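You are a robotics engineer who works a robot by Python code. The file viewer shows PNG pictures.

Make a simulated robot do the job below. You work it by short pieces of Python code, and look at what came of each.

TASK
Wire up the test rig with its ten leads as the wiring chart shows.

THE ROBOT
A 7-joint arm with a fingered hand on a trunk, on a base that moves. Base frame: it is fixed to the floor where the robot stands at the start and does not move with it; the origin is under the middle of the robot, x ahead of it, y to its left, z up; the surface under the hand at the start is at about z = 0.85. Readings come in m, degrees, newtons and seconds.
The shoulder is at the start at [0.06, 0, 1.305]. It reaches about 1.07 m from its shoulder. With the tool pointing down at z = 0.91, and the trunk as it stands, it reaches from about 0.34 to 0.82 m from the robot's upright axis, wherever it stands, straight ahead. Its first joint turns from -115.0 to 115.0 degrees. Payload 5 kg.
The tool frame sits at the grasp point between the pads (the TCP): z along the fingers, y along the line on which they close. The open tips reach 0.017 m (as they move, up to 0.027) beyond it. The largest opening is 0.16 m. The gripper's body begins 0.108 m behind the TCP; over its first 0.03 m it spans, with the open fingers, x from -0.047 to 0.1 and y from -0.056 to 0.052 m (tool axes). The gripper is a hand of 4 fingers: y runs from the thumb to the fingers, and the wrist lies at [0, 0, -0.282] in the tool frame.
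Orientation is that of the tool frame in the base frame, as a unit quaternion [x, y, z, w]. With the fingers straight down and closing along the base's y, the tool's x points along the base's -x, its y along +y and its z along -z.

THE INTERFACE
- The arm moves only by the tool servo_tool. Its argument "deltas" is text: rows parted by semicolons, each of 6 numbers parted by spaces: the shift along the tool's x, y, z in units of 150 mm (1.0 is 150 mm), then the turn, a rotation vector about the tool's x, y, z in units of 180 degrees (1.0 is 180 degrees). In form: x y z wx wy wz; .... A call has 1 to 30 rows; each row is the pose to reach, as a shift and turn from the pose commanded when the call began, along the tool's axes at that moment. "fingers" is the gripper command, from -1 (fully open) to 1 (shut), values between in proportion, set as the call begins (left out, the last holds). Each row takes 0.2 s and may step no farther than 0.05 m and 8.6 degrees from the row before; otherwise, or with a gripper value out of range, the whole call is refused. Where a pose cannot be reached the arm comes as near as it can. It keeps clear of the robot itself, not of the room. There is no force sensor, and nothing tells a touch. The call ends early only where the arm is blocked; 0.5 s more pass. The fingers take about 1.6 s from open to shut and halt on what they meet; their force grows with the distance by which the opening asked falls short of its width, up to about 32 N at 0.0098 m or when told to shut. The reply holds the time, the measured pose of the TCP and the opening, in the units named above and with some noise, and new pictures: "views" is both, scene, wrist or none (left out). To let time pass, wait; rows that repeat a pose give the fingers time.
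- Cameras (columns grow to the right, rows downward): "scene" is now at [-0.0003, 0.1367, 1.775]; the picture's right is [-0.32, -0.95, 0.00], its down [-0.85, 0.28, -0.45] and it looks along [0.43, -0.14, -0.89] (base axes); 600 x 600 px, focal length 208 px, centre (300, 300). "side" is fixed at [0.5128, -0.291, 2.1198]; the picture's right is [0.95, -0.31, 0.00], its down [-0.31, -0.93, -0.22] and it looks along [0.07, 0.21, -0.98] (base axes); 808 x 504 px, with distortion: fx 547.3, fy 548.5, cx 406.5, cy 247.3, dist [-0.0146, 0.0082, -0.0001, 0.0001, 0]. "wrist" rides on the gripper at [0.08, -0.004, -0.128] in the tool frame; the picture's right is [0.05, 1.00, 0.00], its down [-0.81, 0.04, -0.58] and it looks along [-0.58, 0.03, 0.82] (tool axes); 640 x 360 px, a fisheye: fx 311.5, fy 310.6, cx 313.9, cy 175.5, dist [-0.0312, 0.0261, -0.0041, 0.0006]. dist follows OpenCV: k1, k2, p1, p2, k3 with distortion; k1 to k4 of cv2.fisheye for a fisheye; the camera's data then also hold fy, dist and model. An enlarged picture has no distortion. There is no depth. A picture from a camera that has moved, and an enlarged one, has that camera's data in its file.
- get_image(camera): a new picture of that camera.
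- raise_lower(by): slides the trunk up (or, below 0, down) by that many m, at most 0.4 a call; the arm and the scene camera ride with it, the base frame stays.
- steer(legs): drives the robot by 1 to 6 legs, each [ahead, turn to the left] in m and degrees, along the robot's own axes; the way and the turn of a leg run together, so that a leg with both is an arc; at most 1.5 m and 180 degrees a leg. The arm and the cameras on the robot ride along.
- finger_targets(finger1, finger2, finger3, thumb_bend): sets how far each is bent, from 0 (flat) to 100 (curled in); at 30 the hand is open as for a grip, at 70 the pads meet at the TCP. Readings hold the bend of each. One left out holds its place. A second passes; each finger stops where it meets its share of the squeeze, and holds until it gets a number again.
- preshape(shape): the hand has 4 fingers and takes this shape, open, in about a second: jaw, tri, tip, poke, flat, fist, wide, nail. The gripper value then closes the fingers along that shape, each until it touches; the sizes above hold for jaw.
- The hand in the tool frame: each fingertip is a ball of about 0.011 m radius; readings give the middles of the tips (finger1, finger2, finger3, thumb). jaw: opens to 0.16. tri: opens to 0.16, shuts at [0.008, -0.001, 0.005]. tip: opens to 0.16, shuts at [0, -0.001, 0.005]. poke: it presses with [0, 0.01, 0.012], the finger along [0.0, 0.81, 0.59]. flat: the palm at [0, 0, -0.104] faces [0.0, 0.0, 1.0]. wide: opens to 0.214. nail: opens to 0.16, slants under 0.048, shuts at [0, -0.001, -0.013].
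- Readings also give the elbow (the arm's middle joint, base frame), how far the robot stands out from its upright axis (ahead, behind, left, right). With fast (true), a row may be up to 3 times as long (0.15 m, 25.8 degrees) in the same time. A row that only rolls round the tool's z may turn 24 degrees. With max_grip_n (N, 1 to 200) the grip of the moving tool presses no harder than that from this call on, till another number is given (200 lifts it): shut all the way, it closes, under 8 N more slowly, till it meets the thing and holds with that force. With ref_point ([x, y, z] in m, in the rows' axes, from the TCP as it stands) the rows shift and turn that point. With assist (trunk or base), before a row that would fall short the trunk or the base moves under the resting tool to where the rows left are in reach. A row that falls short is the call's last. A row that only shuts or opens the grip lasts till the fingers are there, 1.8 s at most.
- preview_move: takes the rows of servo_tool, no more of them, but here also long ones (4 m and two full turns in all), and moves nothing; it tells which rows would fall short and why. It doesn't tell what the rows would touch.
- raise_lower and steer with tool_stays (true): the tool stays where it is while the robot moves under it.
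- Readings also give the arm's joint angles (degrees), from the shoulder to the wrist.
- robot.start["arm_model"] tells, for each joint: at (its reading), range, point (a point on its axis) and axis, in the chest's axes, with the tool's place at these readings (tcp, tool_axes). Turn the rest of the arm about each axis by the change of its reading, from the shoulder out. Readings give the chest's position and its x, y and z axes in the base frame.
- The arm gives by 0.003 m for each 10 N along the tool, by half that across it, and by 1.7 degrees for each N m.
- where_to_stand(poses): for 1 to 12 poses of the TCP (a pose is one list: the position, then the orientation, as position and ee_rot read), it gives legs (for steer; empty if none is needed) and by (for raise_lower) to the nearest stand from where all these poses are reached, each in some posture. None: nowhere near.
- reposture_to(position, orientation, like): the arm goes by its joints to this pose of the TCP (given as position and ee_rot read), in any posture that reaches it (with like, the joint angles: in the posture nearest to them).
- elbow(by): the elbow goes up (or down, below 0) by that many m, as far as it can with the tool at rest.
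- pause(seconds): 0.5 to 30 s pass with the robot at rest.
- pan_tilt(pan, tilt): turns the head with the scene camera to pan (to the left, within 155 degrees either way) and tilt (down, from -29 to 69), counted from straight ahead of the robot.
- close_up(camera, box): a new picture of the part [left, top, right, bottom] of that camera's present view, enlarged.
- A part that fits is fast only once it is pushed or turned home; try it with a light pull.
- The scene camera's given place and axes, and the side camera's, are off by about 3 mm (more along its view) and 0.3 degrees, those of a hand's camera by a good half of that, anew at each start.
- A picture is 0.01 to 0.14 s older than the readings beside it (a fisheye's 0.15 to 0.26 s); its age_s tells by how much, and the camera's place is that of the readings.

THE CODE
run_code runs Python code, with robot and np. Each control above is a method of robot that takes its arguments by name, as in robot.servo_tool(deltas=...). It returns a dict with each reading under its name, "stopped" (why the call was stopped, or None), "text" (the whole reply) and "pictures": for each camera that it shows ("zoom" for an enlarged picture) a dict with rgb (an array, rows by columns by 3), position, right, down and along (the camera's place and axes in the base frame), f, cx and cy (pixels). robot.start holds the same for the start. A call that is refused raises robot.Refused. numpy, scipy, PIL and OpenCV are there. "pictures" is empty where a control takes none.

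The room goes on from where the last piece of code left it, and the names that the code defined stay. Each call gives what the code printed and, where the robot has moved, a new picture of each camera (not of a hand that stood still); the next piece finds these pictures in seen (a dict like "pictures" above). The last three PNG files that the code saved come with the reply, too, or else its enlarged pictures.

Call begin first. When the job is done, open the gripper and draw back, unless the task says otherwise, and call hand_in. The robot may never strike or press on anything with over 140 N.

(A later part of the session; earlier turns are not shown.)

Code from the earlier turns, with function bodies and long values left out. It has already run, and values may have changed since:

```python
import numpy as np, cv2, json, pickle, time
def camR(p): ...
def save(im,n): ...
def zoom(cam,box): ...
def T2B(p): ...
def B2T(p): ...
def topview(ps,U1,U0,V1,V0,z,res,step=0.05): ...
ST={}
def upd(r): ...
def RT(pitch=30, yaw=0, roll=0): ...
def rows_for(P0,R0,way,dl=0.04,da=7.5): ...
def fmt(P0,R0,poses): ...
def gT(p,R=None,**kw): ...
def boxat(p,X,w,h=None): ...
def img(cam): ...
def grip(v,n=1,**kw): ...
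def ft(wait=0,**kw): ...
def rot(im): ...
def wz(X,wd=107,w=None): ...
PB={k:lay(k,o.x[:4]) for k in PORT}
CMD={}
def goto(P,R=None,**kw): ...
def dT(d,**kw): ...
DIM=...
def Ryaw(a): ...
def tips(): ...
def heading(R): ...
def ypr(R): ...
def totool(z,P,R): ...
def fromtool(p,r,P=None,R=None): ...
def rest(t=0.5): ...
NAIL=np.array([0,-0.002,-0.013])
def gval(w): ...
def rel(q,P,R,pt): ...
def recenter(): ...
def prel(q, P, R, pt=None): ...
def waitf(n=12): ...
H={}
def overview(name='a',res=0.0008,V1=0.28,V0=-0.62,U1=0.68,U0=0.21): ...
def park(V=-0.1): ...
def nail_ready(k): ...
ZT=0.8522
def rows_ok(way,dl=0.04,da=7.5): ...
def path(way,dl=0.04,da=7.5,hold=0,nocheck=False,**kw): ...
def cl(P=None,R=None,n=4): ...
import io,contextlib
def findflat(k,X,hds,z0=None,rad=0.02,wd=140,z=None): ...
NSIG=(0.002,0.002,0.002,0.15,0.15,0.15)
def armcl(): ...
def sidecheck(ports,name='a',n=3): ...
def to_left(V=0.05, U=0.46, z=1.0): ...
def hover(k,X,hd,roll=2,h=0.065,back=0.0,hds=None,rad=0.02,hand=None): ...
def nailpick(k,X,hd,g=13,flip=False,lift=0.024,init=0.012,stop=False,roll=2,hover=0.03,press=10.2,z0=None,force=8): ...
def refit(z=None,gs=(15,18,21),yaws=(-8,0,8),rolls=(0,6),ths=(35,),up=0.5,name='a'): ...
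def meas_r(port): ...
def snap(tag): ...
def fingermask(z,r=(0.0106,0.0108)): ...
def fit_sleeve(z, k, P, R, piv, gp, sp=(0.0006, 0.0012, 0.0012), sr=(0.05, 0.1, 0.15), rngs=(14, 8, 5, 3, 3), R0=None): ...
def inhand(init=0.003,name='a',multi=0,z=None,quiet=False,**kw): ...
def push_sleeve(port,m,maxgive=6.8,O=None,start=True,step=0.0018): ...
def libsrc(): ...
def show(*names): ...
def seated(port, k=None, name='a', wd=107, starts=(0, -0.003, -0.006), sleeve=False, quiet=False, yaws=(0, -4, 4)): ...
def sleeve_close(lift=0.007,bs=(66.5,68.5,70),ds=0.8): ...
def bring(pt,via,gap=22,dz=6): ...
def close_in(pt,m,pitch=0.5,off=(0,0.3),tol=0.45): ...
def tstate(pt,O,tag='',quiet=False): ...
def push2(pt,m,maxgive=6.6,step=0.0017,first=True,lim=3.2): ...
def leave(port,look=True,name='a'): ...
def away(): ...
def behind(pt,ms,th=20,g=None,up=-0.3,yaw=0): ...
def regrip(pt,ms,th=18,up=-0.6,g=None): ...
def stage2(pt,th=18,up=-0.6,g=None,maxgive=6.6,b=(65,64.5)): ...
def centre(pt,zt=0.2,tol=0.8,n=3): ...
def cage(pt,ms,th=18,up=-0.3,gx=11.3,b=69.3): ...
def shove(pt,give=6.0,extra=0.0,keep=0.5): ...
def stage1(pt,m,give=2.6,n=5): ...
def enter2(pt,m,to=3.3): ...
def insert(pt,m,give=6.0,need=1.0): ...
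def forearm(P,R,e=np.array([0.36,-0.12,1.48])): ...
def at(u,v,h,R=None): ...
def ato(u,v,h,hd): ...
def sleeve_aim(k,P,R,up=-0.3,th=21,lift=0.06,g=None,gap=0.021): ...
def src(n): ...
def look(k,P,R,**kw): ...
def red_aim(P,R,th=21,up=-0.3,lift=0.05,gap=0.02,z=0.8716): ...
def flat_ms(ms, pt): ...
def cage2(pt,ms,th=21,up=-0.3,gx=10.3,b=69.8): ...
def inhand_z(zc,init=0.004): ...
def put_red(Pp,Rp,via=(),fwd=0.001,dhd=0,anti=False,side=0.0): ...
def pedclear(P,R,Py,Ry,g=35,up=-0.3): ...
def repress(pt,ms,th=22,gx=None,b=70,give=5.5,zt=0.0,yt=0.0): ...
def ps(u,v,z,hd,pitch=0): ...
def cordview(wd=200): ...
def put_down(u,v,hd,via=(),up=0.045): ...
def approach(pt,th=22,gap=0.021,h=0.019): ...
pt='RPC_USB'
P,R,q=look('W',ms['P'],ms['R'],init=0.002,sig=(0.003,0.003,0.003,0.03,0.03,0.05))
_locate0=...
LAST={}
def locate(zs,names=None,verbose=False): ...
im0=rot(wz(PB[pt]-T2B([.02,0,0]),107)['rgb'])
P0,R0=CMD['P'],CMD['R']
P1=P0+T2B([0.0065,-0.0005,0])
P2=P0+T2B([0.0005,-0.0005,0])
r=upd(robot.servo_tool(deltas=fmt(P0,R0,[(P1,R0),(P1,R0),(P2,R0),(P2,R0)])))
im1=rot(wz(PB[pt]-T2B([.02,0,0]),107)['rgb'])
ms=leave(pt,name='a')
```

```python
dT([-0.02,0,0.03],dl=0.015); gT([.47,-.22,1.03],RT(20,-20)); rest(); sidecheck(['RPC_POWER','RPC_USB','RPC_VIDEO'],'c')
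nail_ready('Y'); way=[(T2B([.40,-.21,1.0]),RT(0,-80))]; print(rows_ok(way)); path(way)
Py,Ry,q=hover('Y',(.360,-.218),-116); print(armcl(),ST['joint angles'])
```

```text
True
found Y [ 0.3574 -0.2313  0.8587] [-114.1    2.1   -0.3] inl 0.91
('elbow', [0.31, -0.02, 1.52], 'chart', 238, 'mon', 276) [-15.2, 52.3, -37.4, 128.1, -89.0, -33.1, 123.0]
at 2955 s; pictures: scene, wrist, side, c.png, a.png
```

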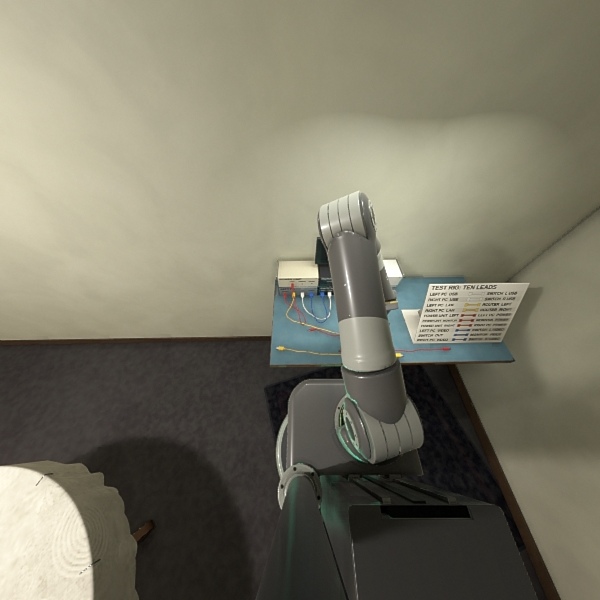

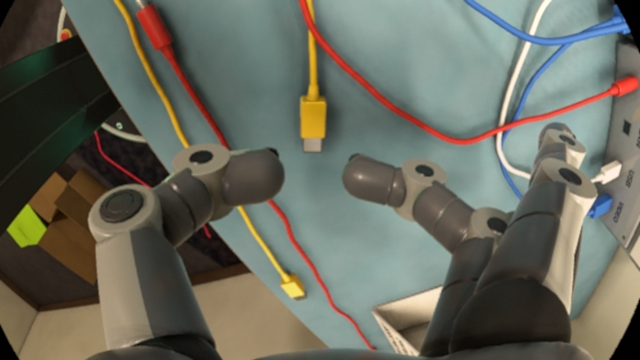

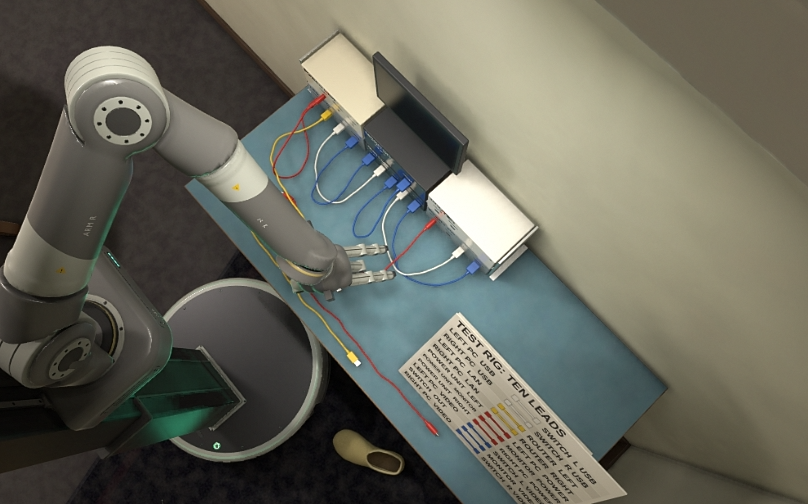

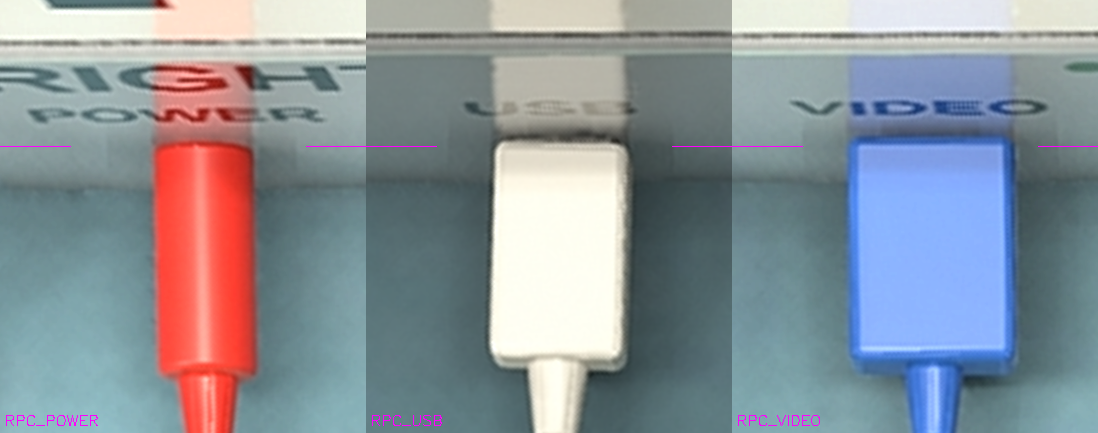

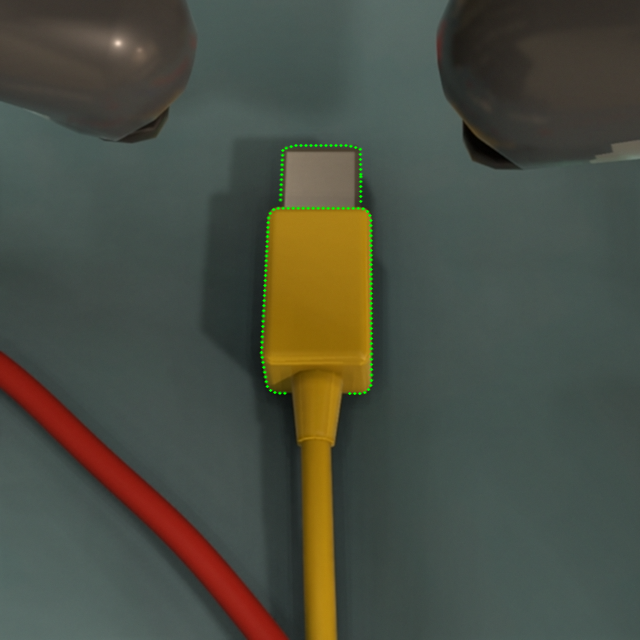

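```python
ok=nailpick('Y',B2T(Py)[:2],heading(Ry),g=12,press=14); assert ok
path([ps(.385,-.27,.880,-108),ps(.398,-.326,.878,-105)],dl=0.012,da=5); rest(); overview('b')
Py,Ry,q=put_down(.380,-.284,-114,via=[ps(.384,-.275,.876,-112)])
```

```text
found Y [ 0.3573 -0.2315  0.8592] [-114.1    3.1   -0.1] inl 0.98
[-12.3  -0.5   7.3] h 13.7 inl 0.96
   in hand [-13.1   1.  -11.1] [-0.5 -0.1 -1.4] inl 0.80 sc 158 T [ 0.3583 -0.2309  0.8838] [-113.6   -0.2    3.3]
gap 33.1 [11.0, 73.0, 13.0, 58.0]
Traceback (most recent call last):
  File "code314", line 3, in <module>
    Py,Ry,q=put_down(.380,-.284,-114,via=[ps(.384,-.275,.876,-112)])
            ~~~~~~~~^^^^^^^^^^^^^^^^^^^^^^^^^^^^^^^^^^^^^^^^^^^^^^^^
  File "code299", line 4, in put_down
    path([ps(u,v,z,hd)],dl=0.005,hold=1); rest(); P,R=fromtool(H['pt'],H['rt'])
    ~~~~^^^^^^^^^^^^^^^^^^^^^^^^^^^^^^^^
RuntimeError: would touch: [(np.float64(-9.1), 'f3', 'table')]
at 2971 s; pictures: scene, wrist, side, b.png, a.png
```

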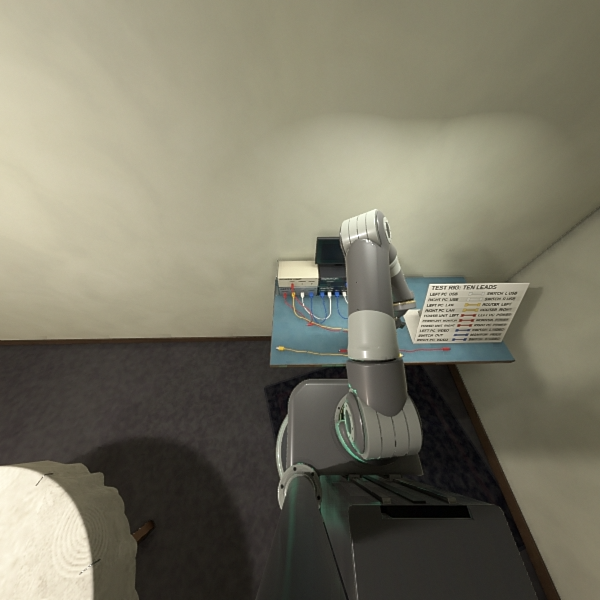

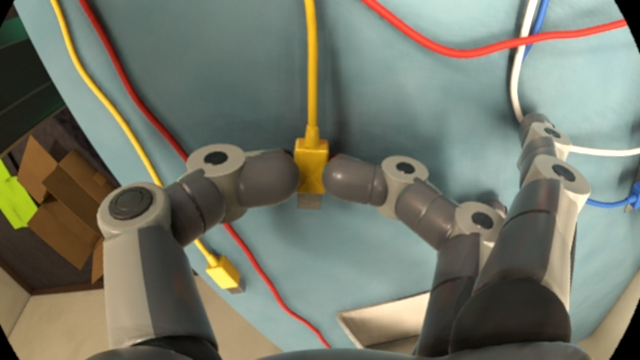

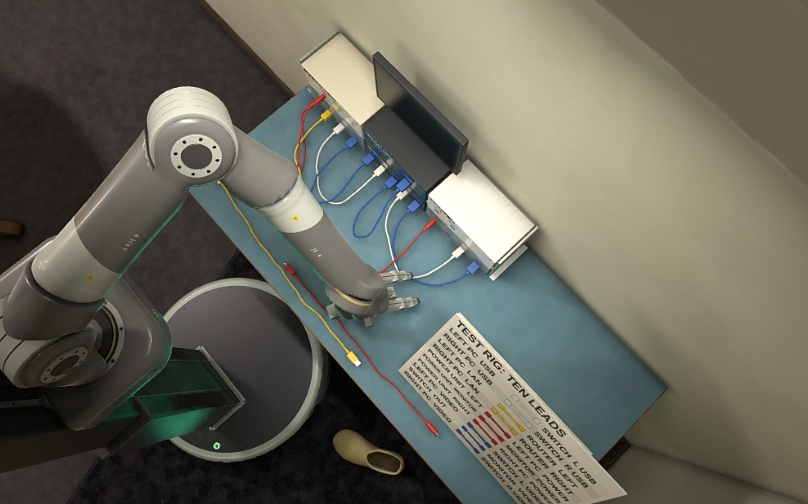

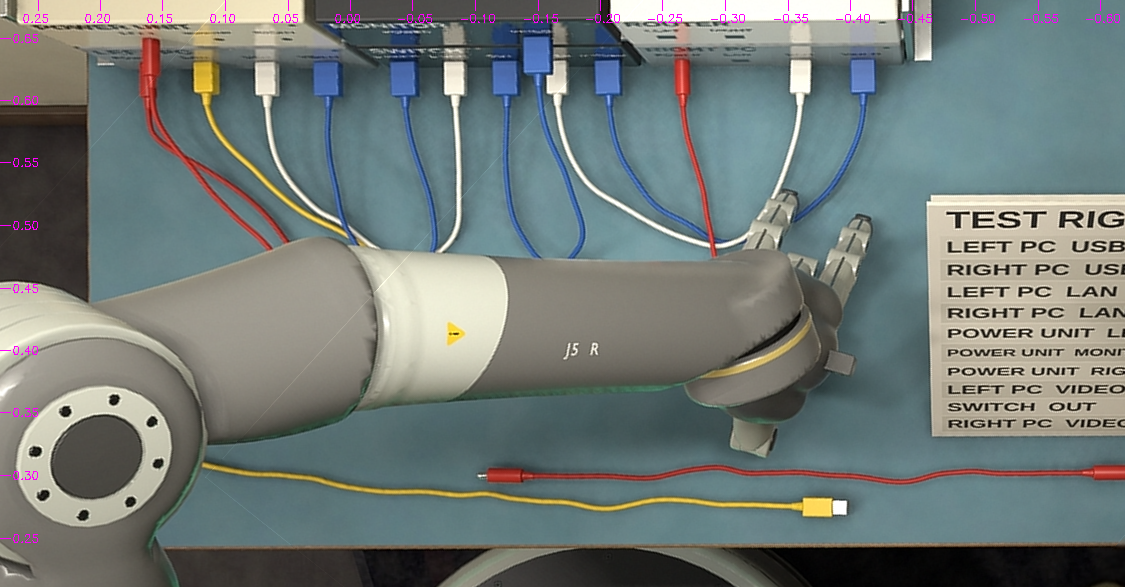

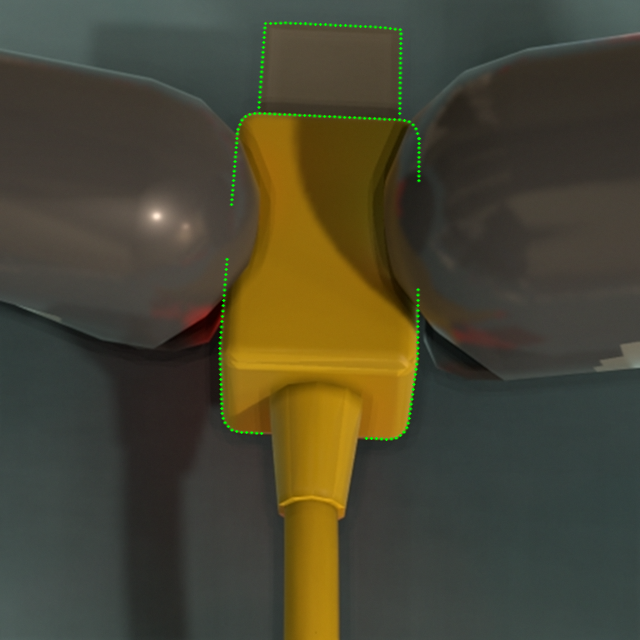

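```python
def psl(u,v,z,hd,roll=2):
    # as ps, but the hand stays level whatever the plug's tilt in it
    k=H['k']; Rh=RT(0,hd,roll); Rp=Rh@H['rt']; Rh=RT(0,hd+(hd-heading(Rp)+180)%360-180,roll); Rp=Rh@H['rt']
    C=T2B([u,v,z])+Ryaw(hd)[:,0]*(DIM[k]['L']/2+9)/1000; return C-Rh@(H['pt']-H['rt'][:,0]*DIM[k]['L']/2000),Rh
def put_down(u,v,hd,via=(),up=0.045):
    k=H['k']; z=ZT+DIM[k]['H']/2000+0.0014
    path(list(via)+[psl(u,v,z+0.008,hd)],dl=0.012,da=5); rest(); recenter(); inhand(init=0.005,sig=NSIG,quiet=True)
    path([psl(u,v,z,hd)],dl=0.005,hold=1); rest(); P,R=fromtool(H['pt'],H['rt'])
    grip(gval(DIM[k]['W']/1000+0.010),n=3,max_grip_n=200); waitf(); dT([0,0,up],dl=0.015); rest()
    return findflat(k,B2T(P-R[:,0]*DIM[k]['L']/2000),[hd],rad=0.012)
Py,Ry,q=put_down(.380,-.284,-114)
YA=(Py,Ry)
gT([.44,-.22,1.04],RT(10,-60)); gT([.46,.15,1.08],RT(20,0)); park(); rest(); overview('b')
```

```text
found Y [ 0.3699 -0.3172  0.8586] [-112.1    1.1   -0.2] inl 0.96
at 2985 s; pictures: scene, wrist, side, a.png, b.png
```

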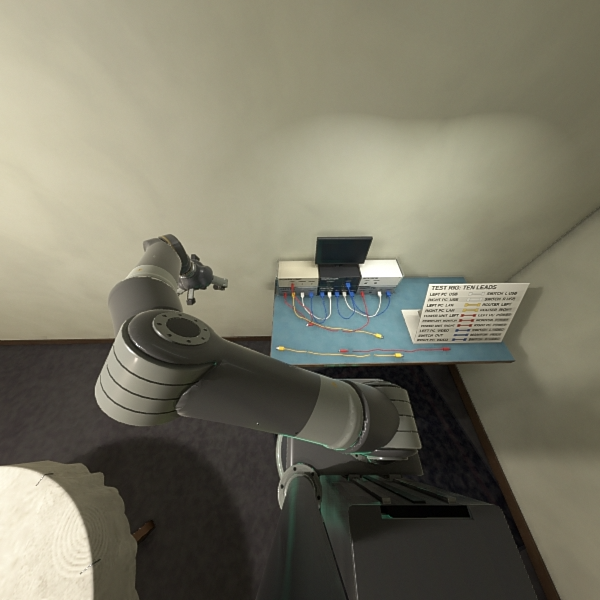

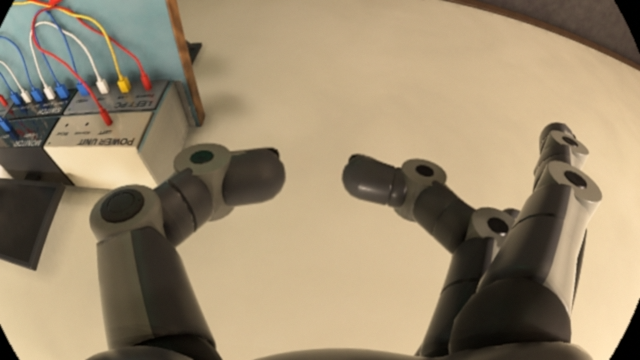

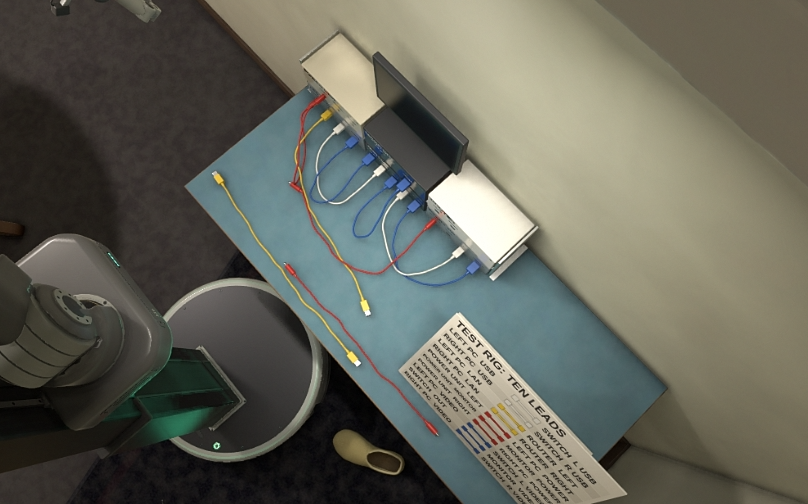

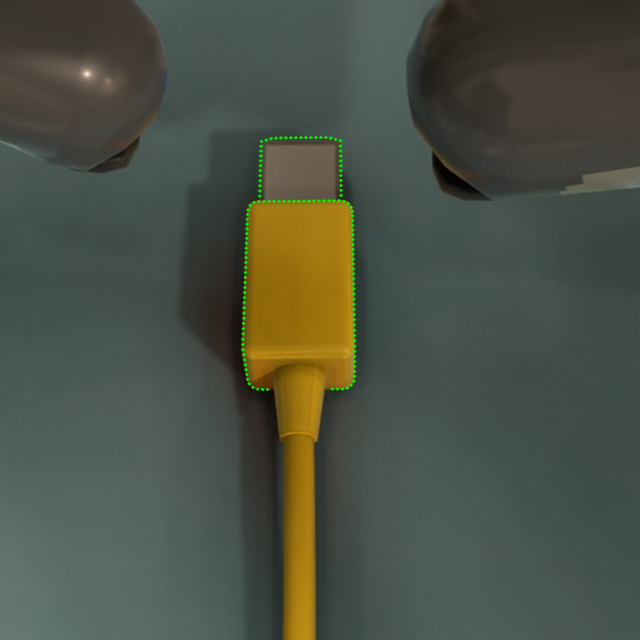

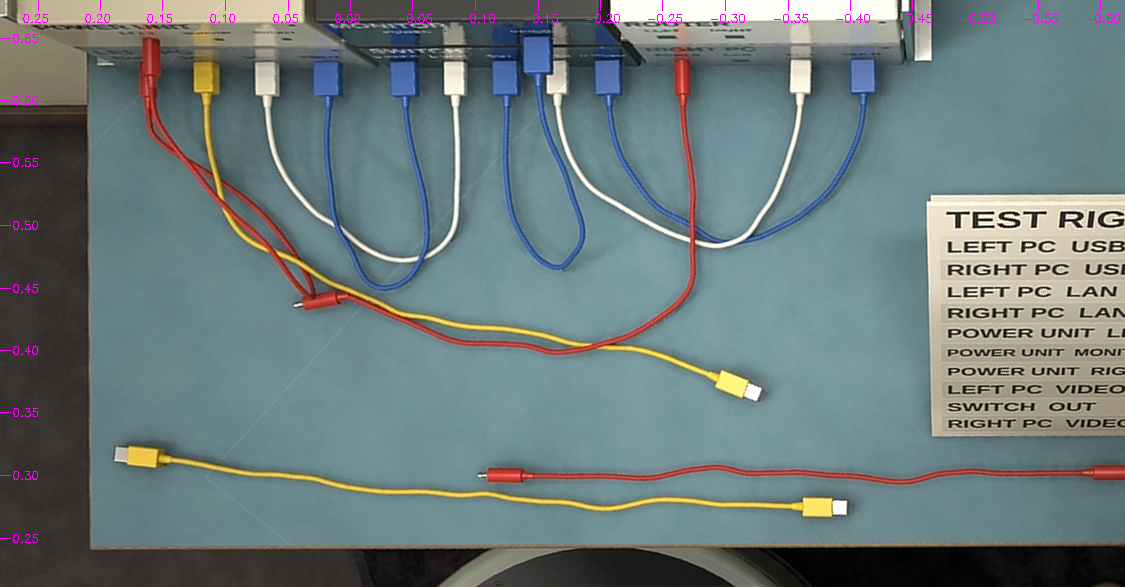

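```python
s=img('side'); z1=zoom('side',boxat(s,T2B([.47,.05,ZT]),135))
save(topview([z1],.58,.38,.17,-.08,ZT+.005,0.00025),'a')
s2=img('scene'); z2=zoom('scene',boxat(s2,T2B([.50,.06,ZT+.02]),100)); save(cv2.resize(z2['rgb'][100:500,100:500],None,fx=2.2,fy=2.2,interpolation=cv2.INTER_CUBIC),'b')
gT([.47,.13,1.06],RT(10,0)); rest(); z3=wz(T2B([.47,.05,ZT]),200); save(rot(z3['rgb']),'c')
```

```text
at 2987 s; pictures: scene, wrist, side, a.png, b.png, c.png
```

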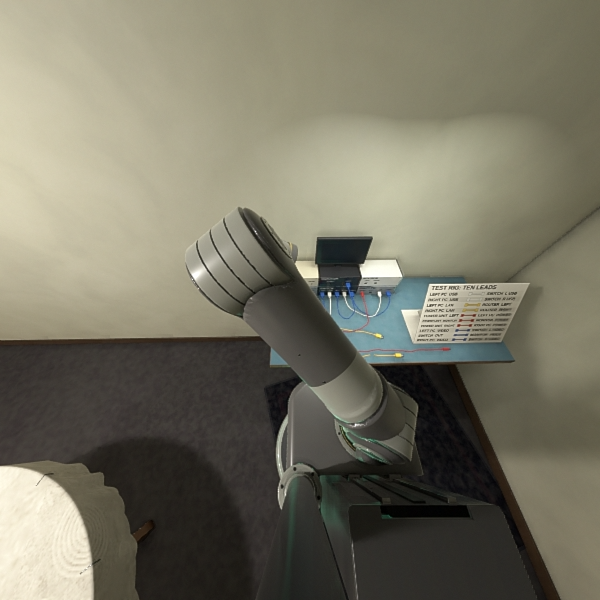

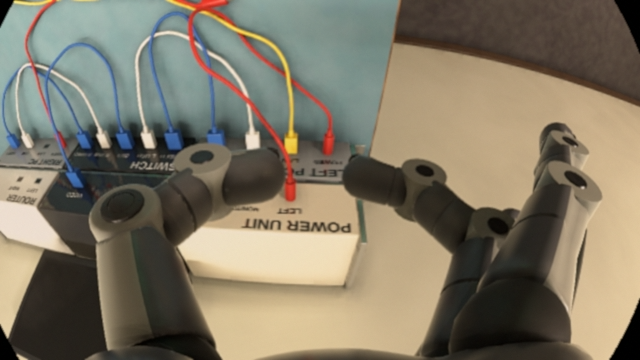

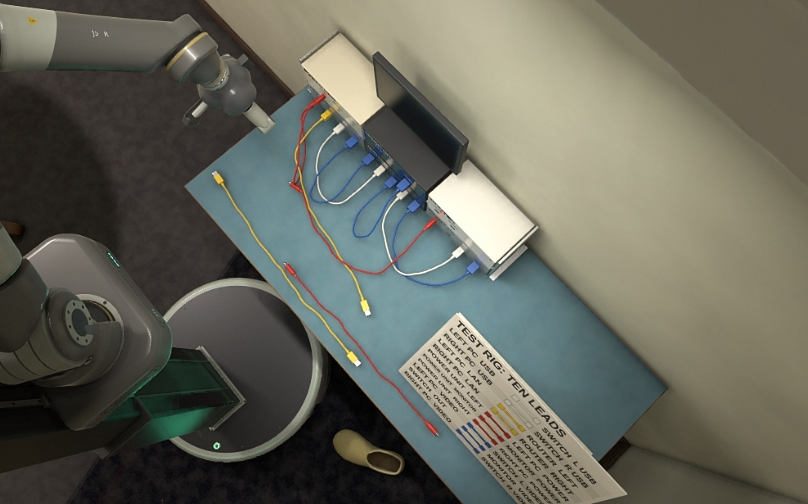

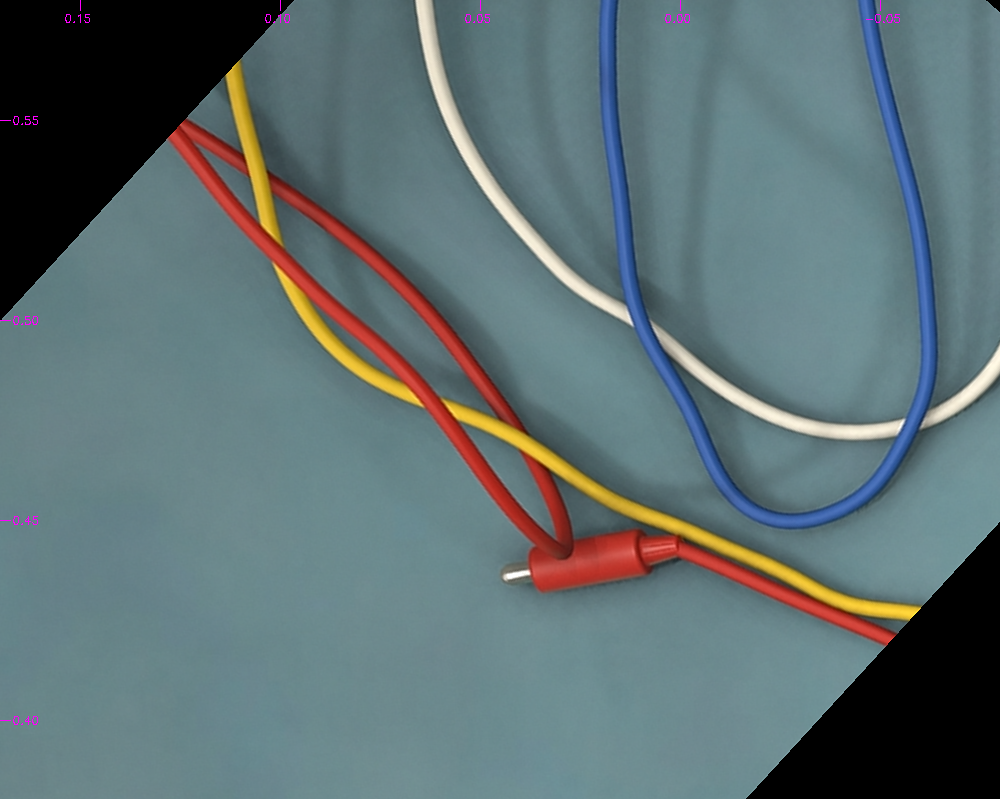

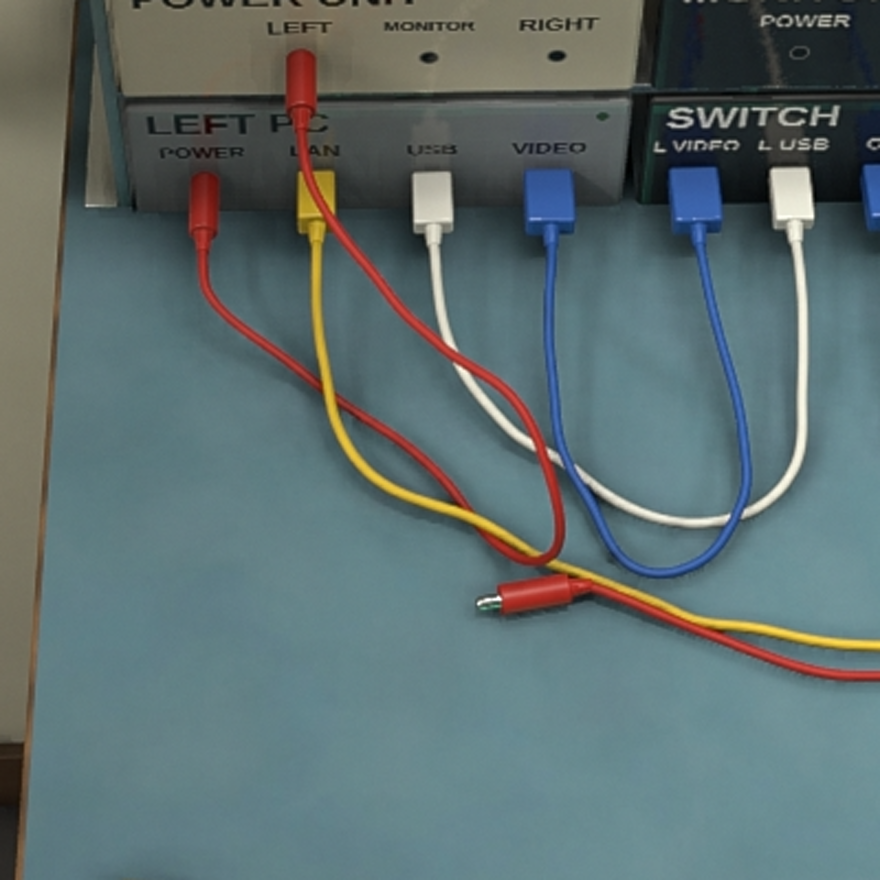

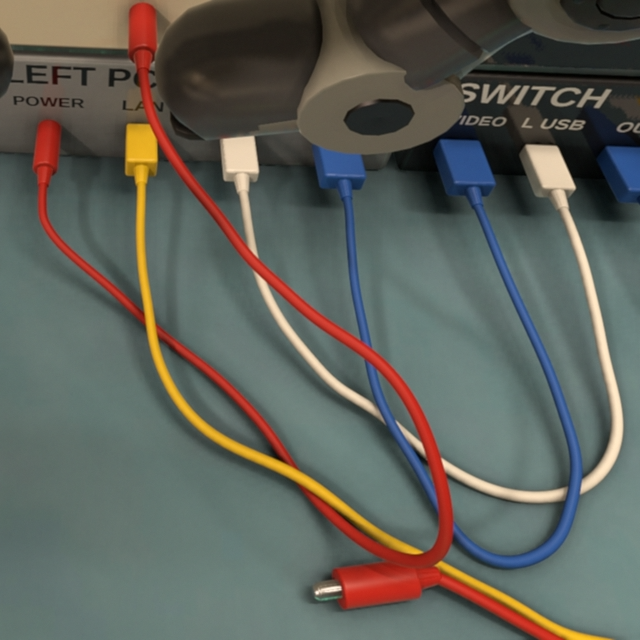

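```python
grip(gval(0.004)); waitf()
to_left(0.02,0.45,1.02)
R=RT(0,90,2); N=lambda u,v,z:(T2B([u,v,z])-R@NAIL,R)
way=[N(.462,-.035,.97),N(.462,-.035,.884)]; print(rows_ok(way+[N(.458,.15,.884)]))
path(way,dl=0.02); rest(); path([N(.458,.145,.884)],dl=0.012); rest(); im0=rot(img('wrist')['rgb'])
path([N(.44,.10,.90),N(.42,.10,1.0)],dl=0.02); gT([.45,.30,1.1],RT(20,80)); rest(); overview('b')
```

```text
True
at 3007 s; pictures: scene, wrist, side, b.png
```

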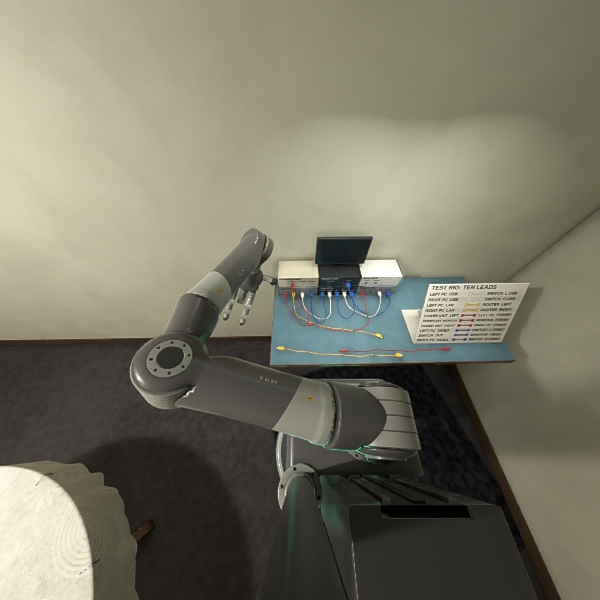

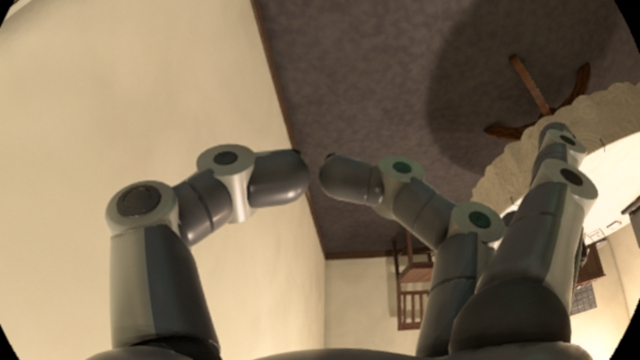

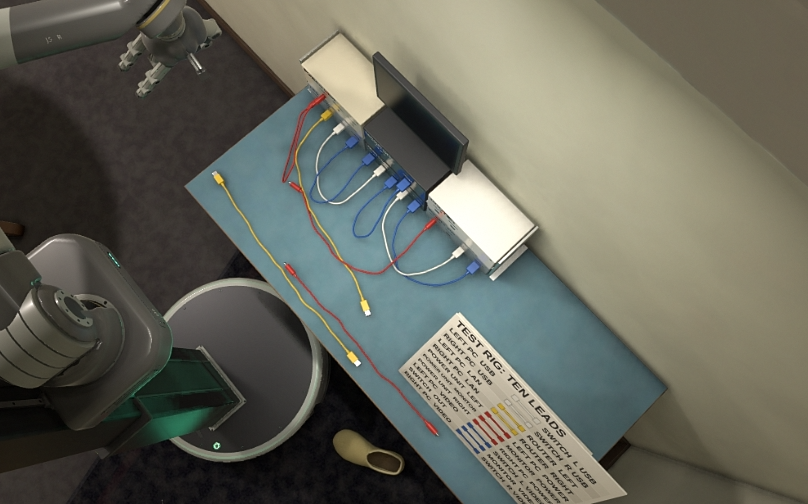

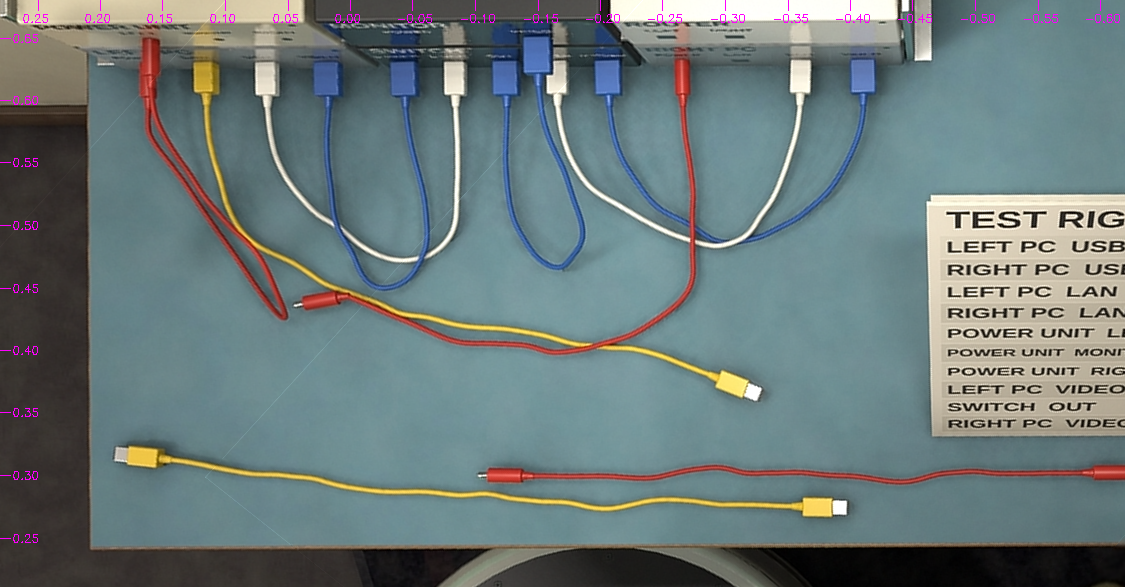

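```python
grip(gval(0.025)); waitf(); gT([.42,.18,1.0],RT(15,85))
Py,Ry,q=hover('Y',(.316,.165),87)
ok=nailpick('Y',B2T(Py)[:2],heading(Ry),g=12,press=14); assert ok
Py,Ry,q=put_down(.366,.079,108,via=[psl(.35,.11,.885,100),psl(.372,.06,.882,110)]); overview('b')
```

```text
found Y [0.3197 0.1762 0.8574] [83.5  4.   0.7] inl 0.93
found Y [0.3195 0.1757 0.8593] [83.4  3.   0.1] inl 0.95
[-12.3  -1.3   7.3] h 13.7 inl 0.88
   in hand [-12.5   0.5 -11.2] [ 0.2  0.9 -1.8] inl 0.86 sc 153 T [0.3191 0.1763 0.8821] [83.   1.   3.8]
gap 32.4 [13.0, 73.0, 13.0, 58.0]
found Y [0.3553 0.1085 0.8578] [106.5   3.5   0.6] inl 0.91
at 3030 s; pictures: scene, wrist, side, a.png, b.png
```

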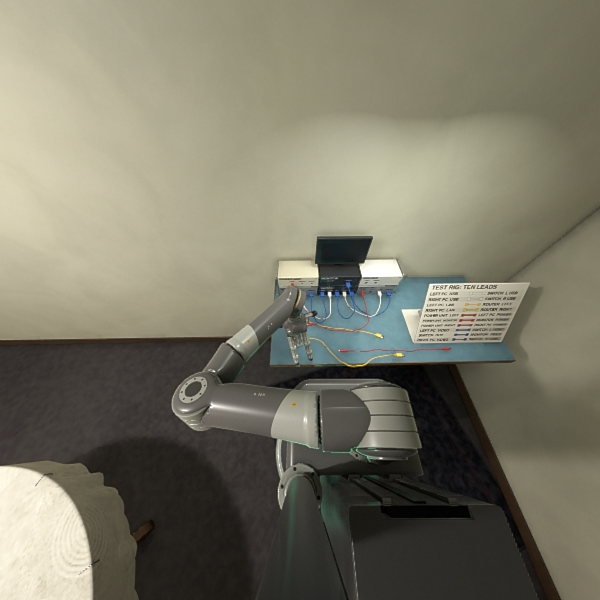

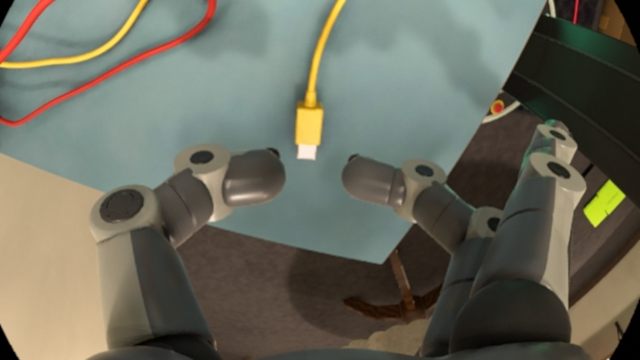

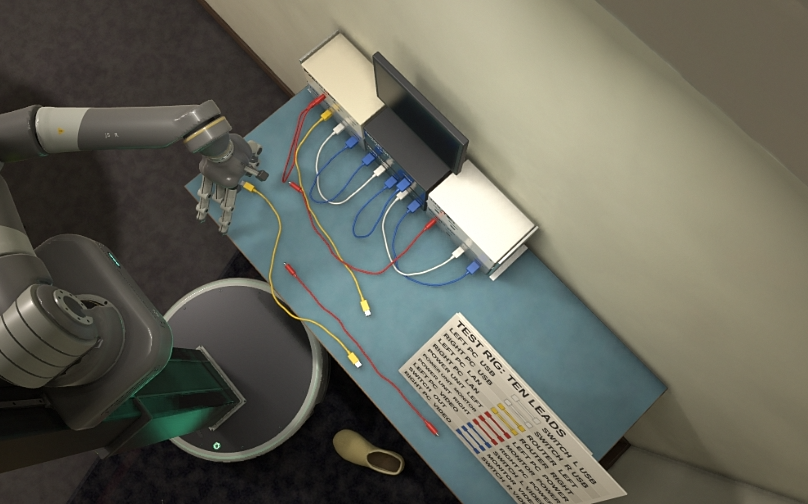

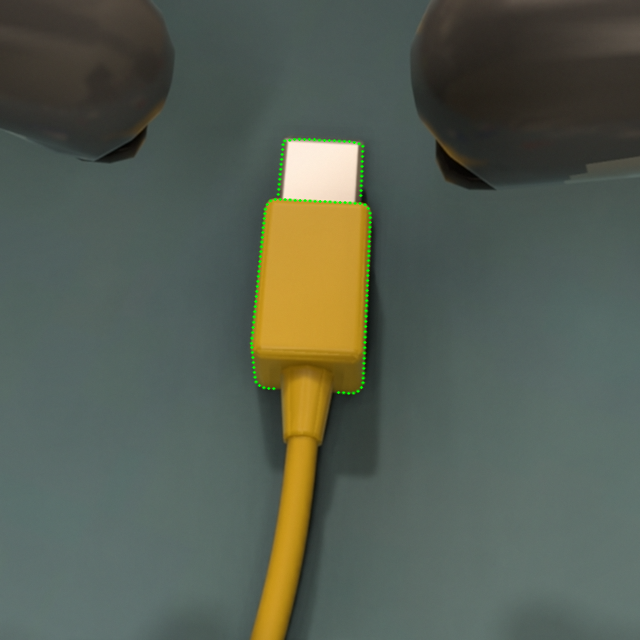

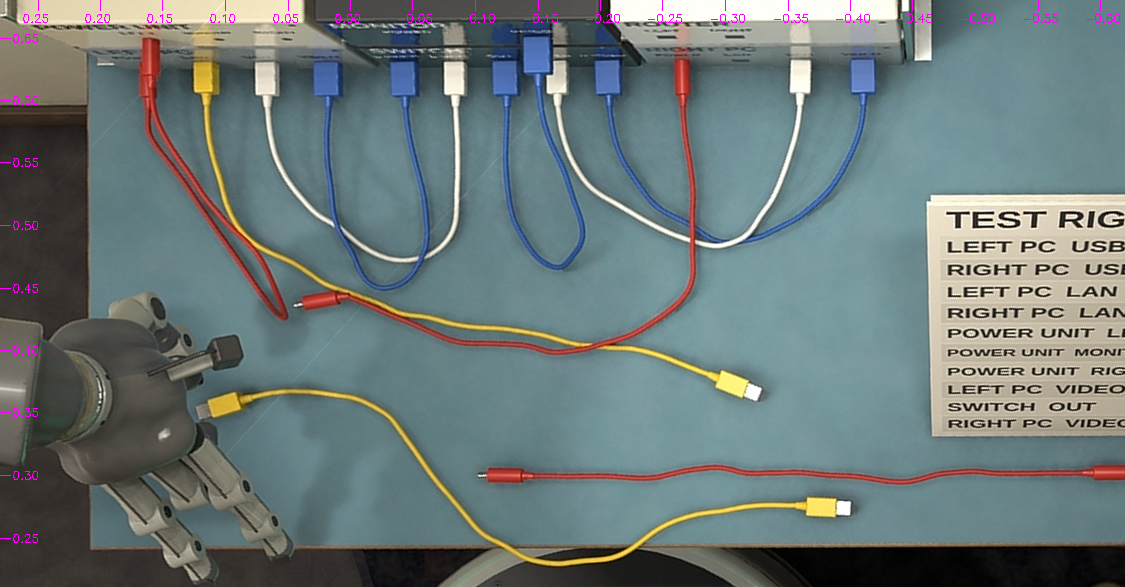

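```python
YB=(Py,Ry); grip(gval(0.0205)); waitf()
R=RT(0,101,2); way=[(T2B([.40,.06,.97])-R@NAIL,R),(T2B([.438,.022,.96])-R@NAIL,R)]
print(rows_ok(way)); path(way); rest()
P,R,q=nailpick('R',(.4365,.0365),101,g=13,press=13,stop=True,top=0.045); print(B2T(P),ypr(R))
```

```text
True
found R [0.4393 0.0377 0.8575] [100.    4.2  -0. ] inl 0.85
[0.4401 0.038  0.8567] [99.2188  4.5271 -0.0958]
at 3037 s; pictures: scene, wrist, side, a.png
```

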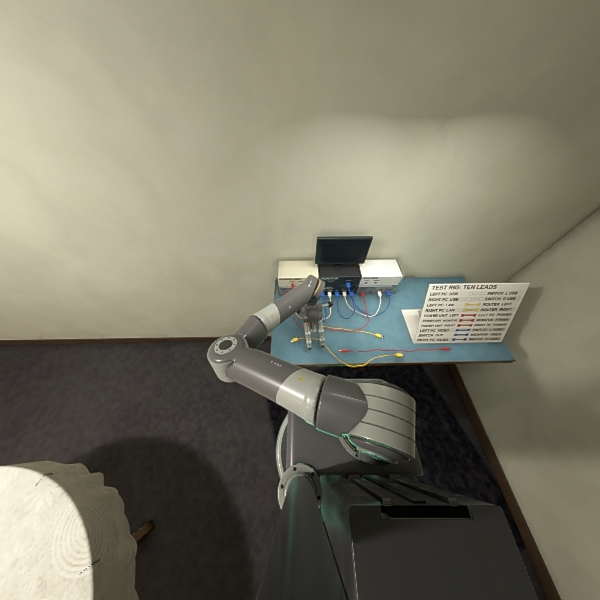

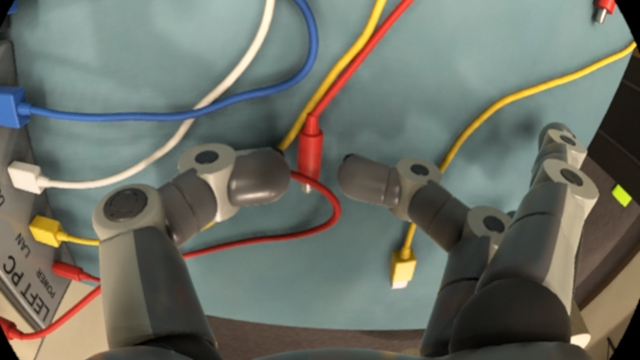

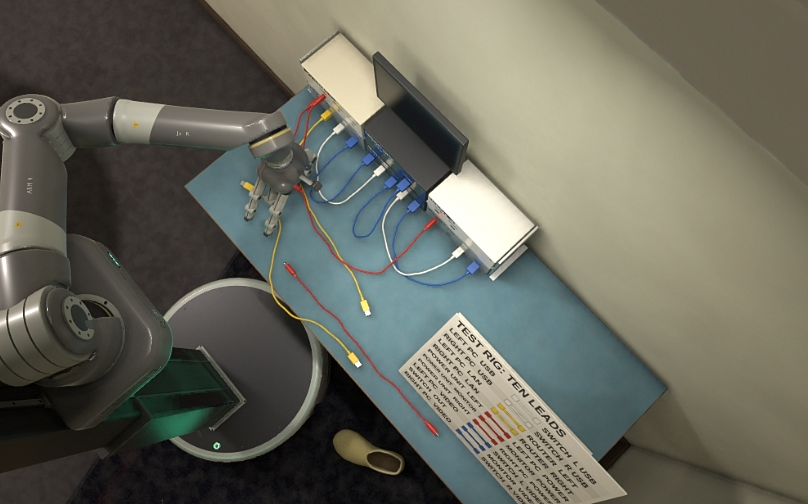

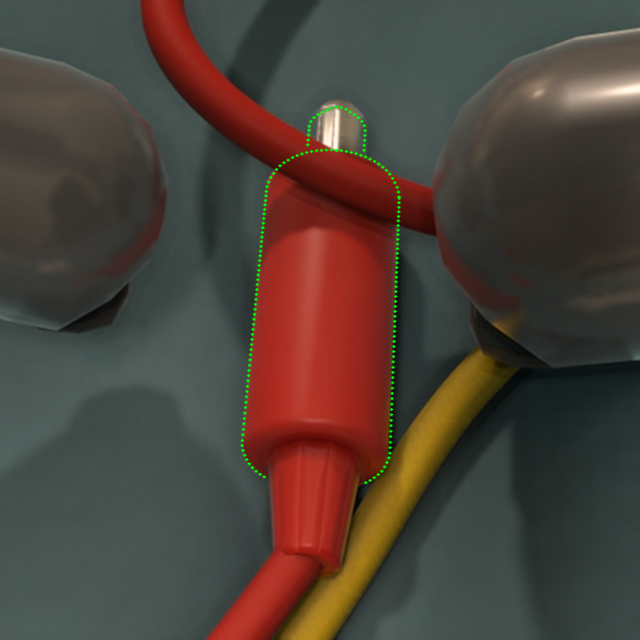

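```python
P0,R0=CMD['P'].copy(),CMD['R'].copy(); b=-Ryaw(99)[:,0]
path([(P0+[0,0,0.075],R0),(P0+b*0.05+[0,0,0.075],R0),(P0+b*0.05+[0,0,0.002],R0)],dl=0.02); rest()
path([(P0+b*0.002+[0,0,0.001],R0)],dl=0.008); rest()
P,R,q=look('R',P,R,flat=True,init=0.004); print(rel(q,P,R,NAIL))
```

```text
plug R T [0.4406 0.0376 0.8587] ypr [100.1   5.2  -0. ] inl 0.86 n 190
[-15.5722  -0.9176  16.8917]
at 3043 s; pictures: scene, wrist, side, a.png
```

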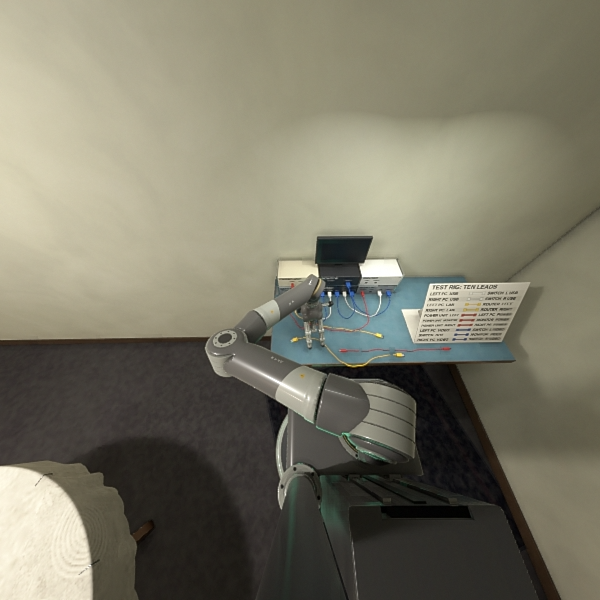

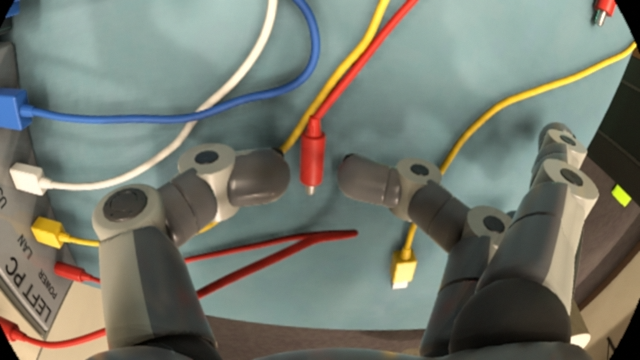

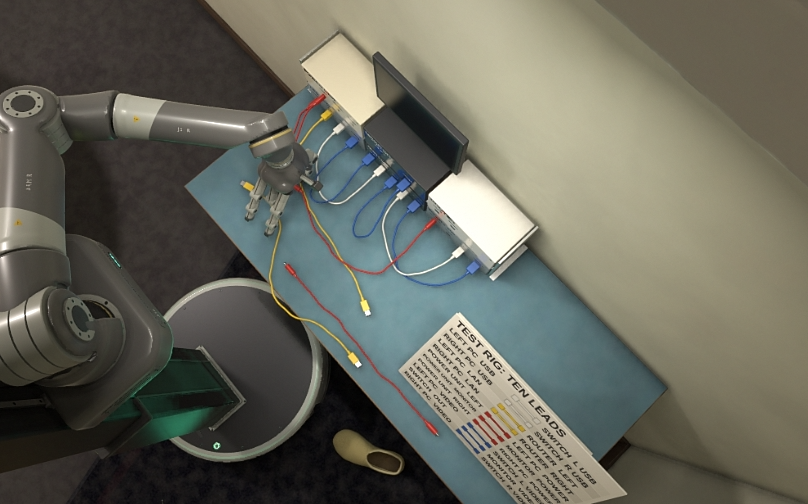

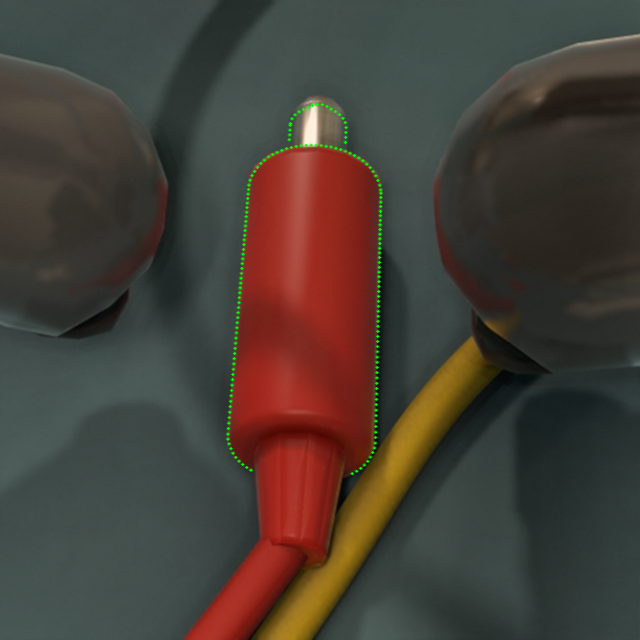

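```python
def finish_pick(k,P,R,q,g=13,press=13,side=0,lift=0.024,force=8):
    def to(h):
        d=(np.array([-g,side,h-DIM[k]['H']/2])-rel(q,P,R,NAIL))/1000
        goto(CMD['P']+Ryaw(heading(R))@d,CMD['R'],hold=1,dl=0.012); rest()
    with contextlib.redirect_stdout(io.StringIO()):
        to(press+2.5); P,R,q=look(k,P,R,flat=True,init=0.004)
        to(press); P,R,q=look(k,P,R,flat=True,init=0.004)
    e=rel(q,P,R,NAIL); print(e.round(1),'h %.1f inl %.2f'%(e[2]+DIM[k]['H']/2,q['inl'])); im0=q['im']
    H['k']=k; H['pt'],H['rt']=totool(q['z'],P,R)
    P0,R0=CMD['P'],CMD['R']; poses=[(P0,R0)]*2+rows_for(P0,R0,[(P0+[0,0,lift],R0)],0.008)
    upd(robot.servo_tool(deltas=fmt(P0,R0,poses),fingers=gval(max(0.002,DIM[k]['W']/1000-0.011)),max_grip_n=force)); CMD['P']=poses[-1][0]
    rest(1); ft(0.5,finger1=0,finger3=0)
    q=inhand(init=0.008,sig=NSIG); a,b=tips(); print('gap %.1f'%(np.linalg.norm(a-b)*1000),ST['bend'])
    save(np.hstack([im0,q['im']]),'a'); return q['inl']>0.55
ok=finish_pick('R',P,R,q,g=12,press=12.8,side=1.0); print(ok)
```

```text
[-12.5   0.2   7.6] h 13.6 inl 0.87
   in hand [-15.1   5.3  -8.8] [0.7 2.1 2. ] inl 0.79 sc 94 T [0.4418 0.0425 0.8784] [99.2  2.4  0. ]
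gap 25.7 [14.0, 75.0, 14.0, 57.0]
True
at 3050 s; pictures: scene, wrist, side, a.png
```

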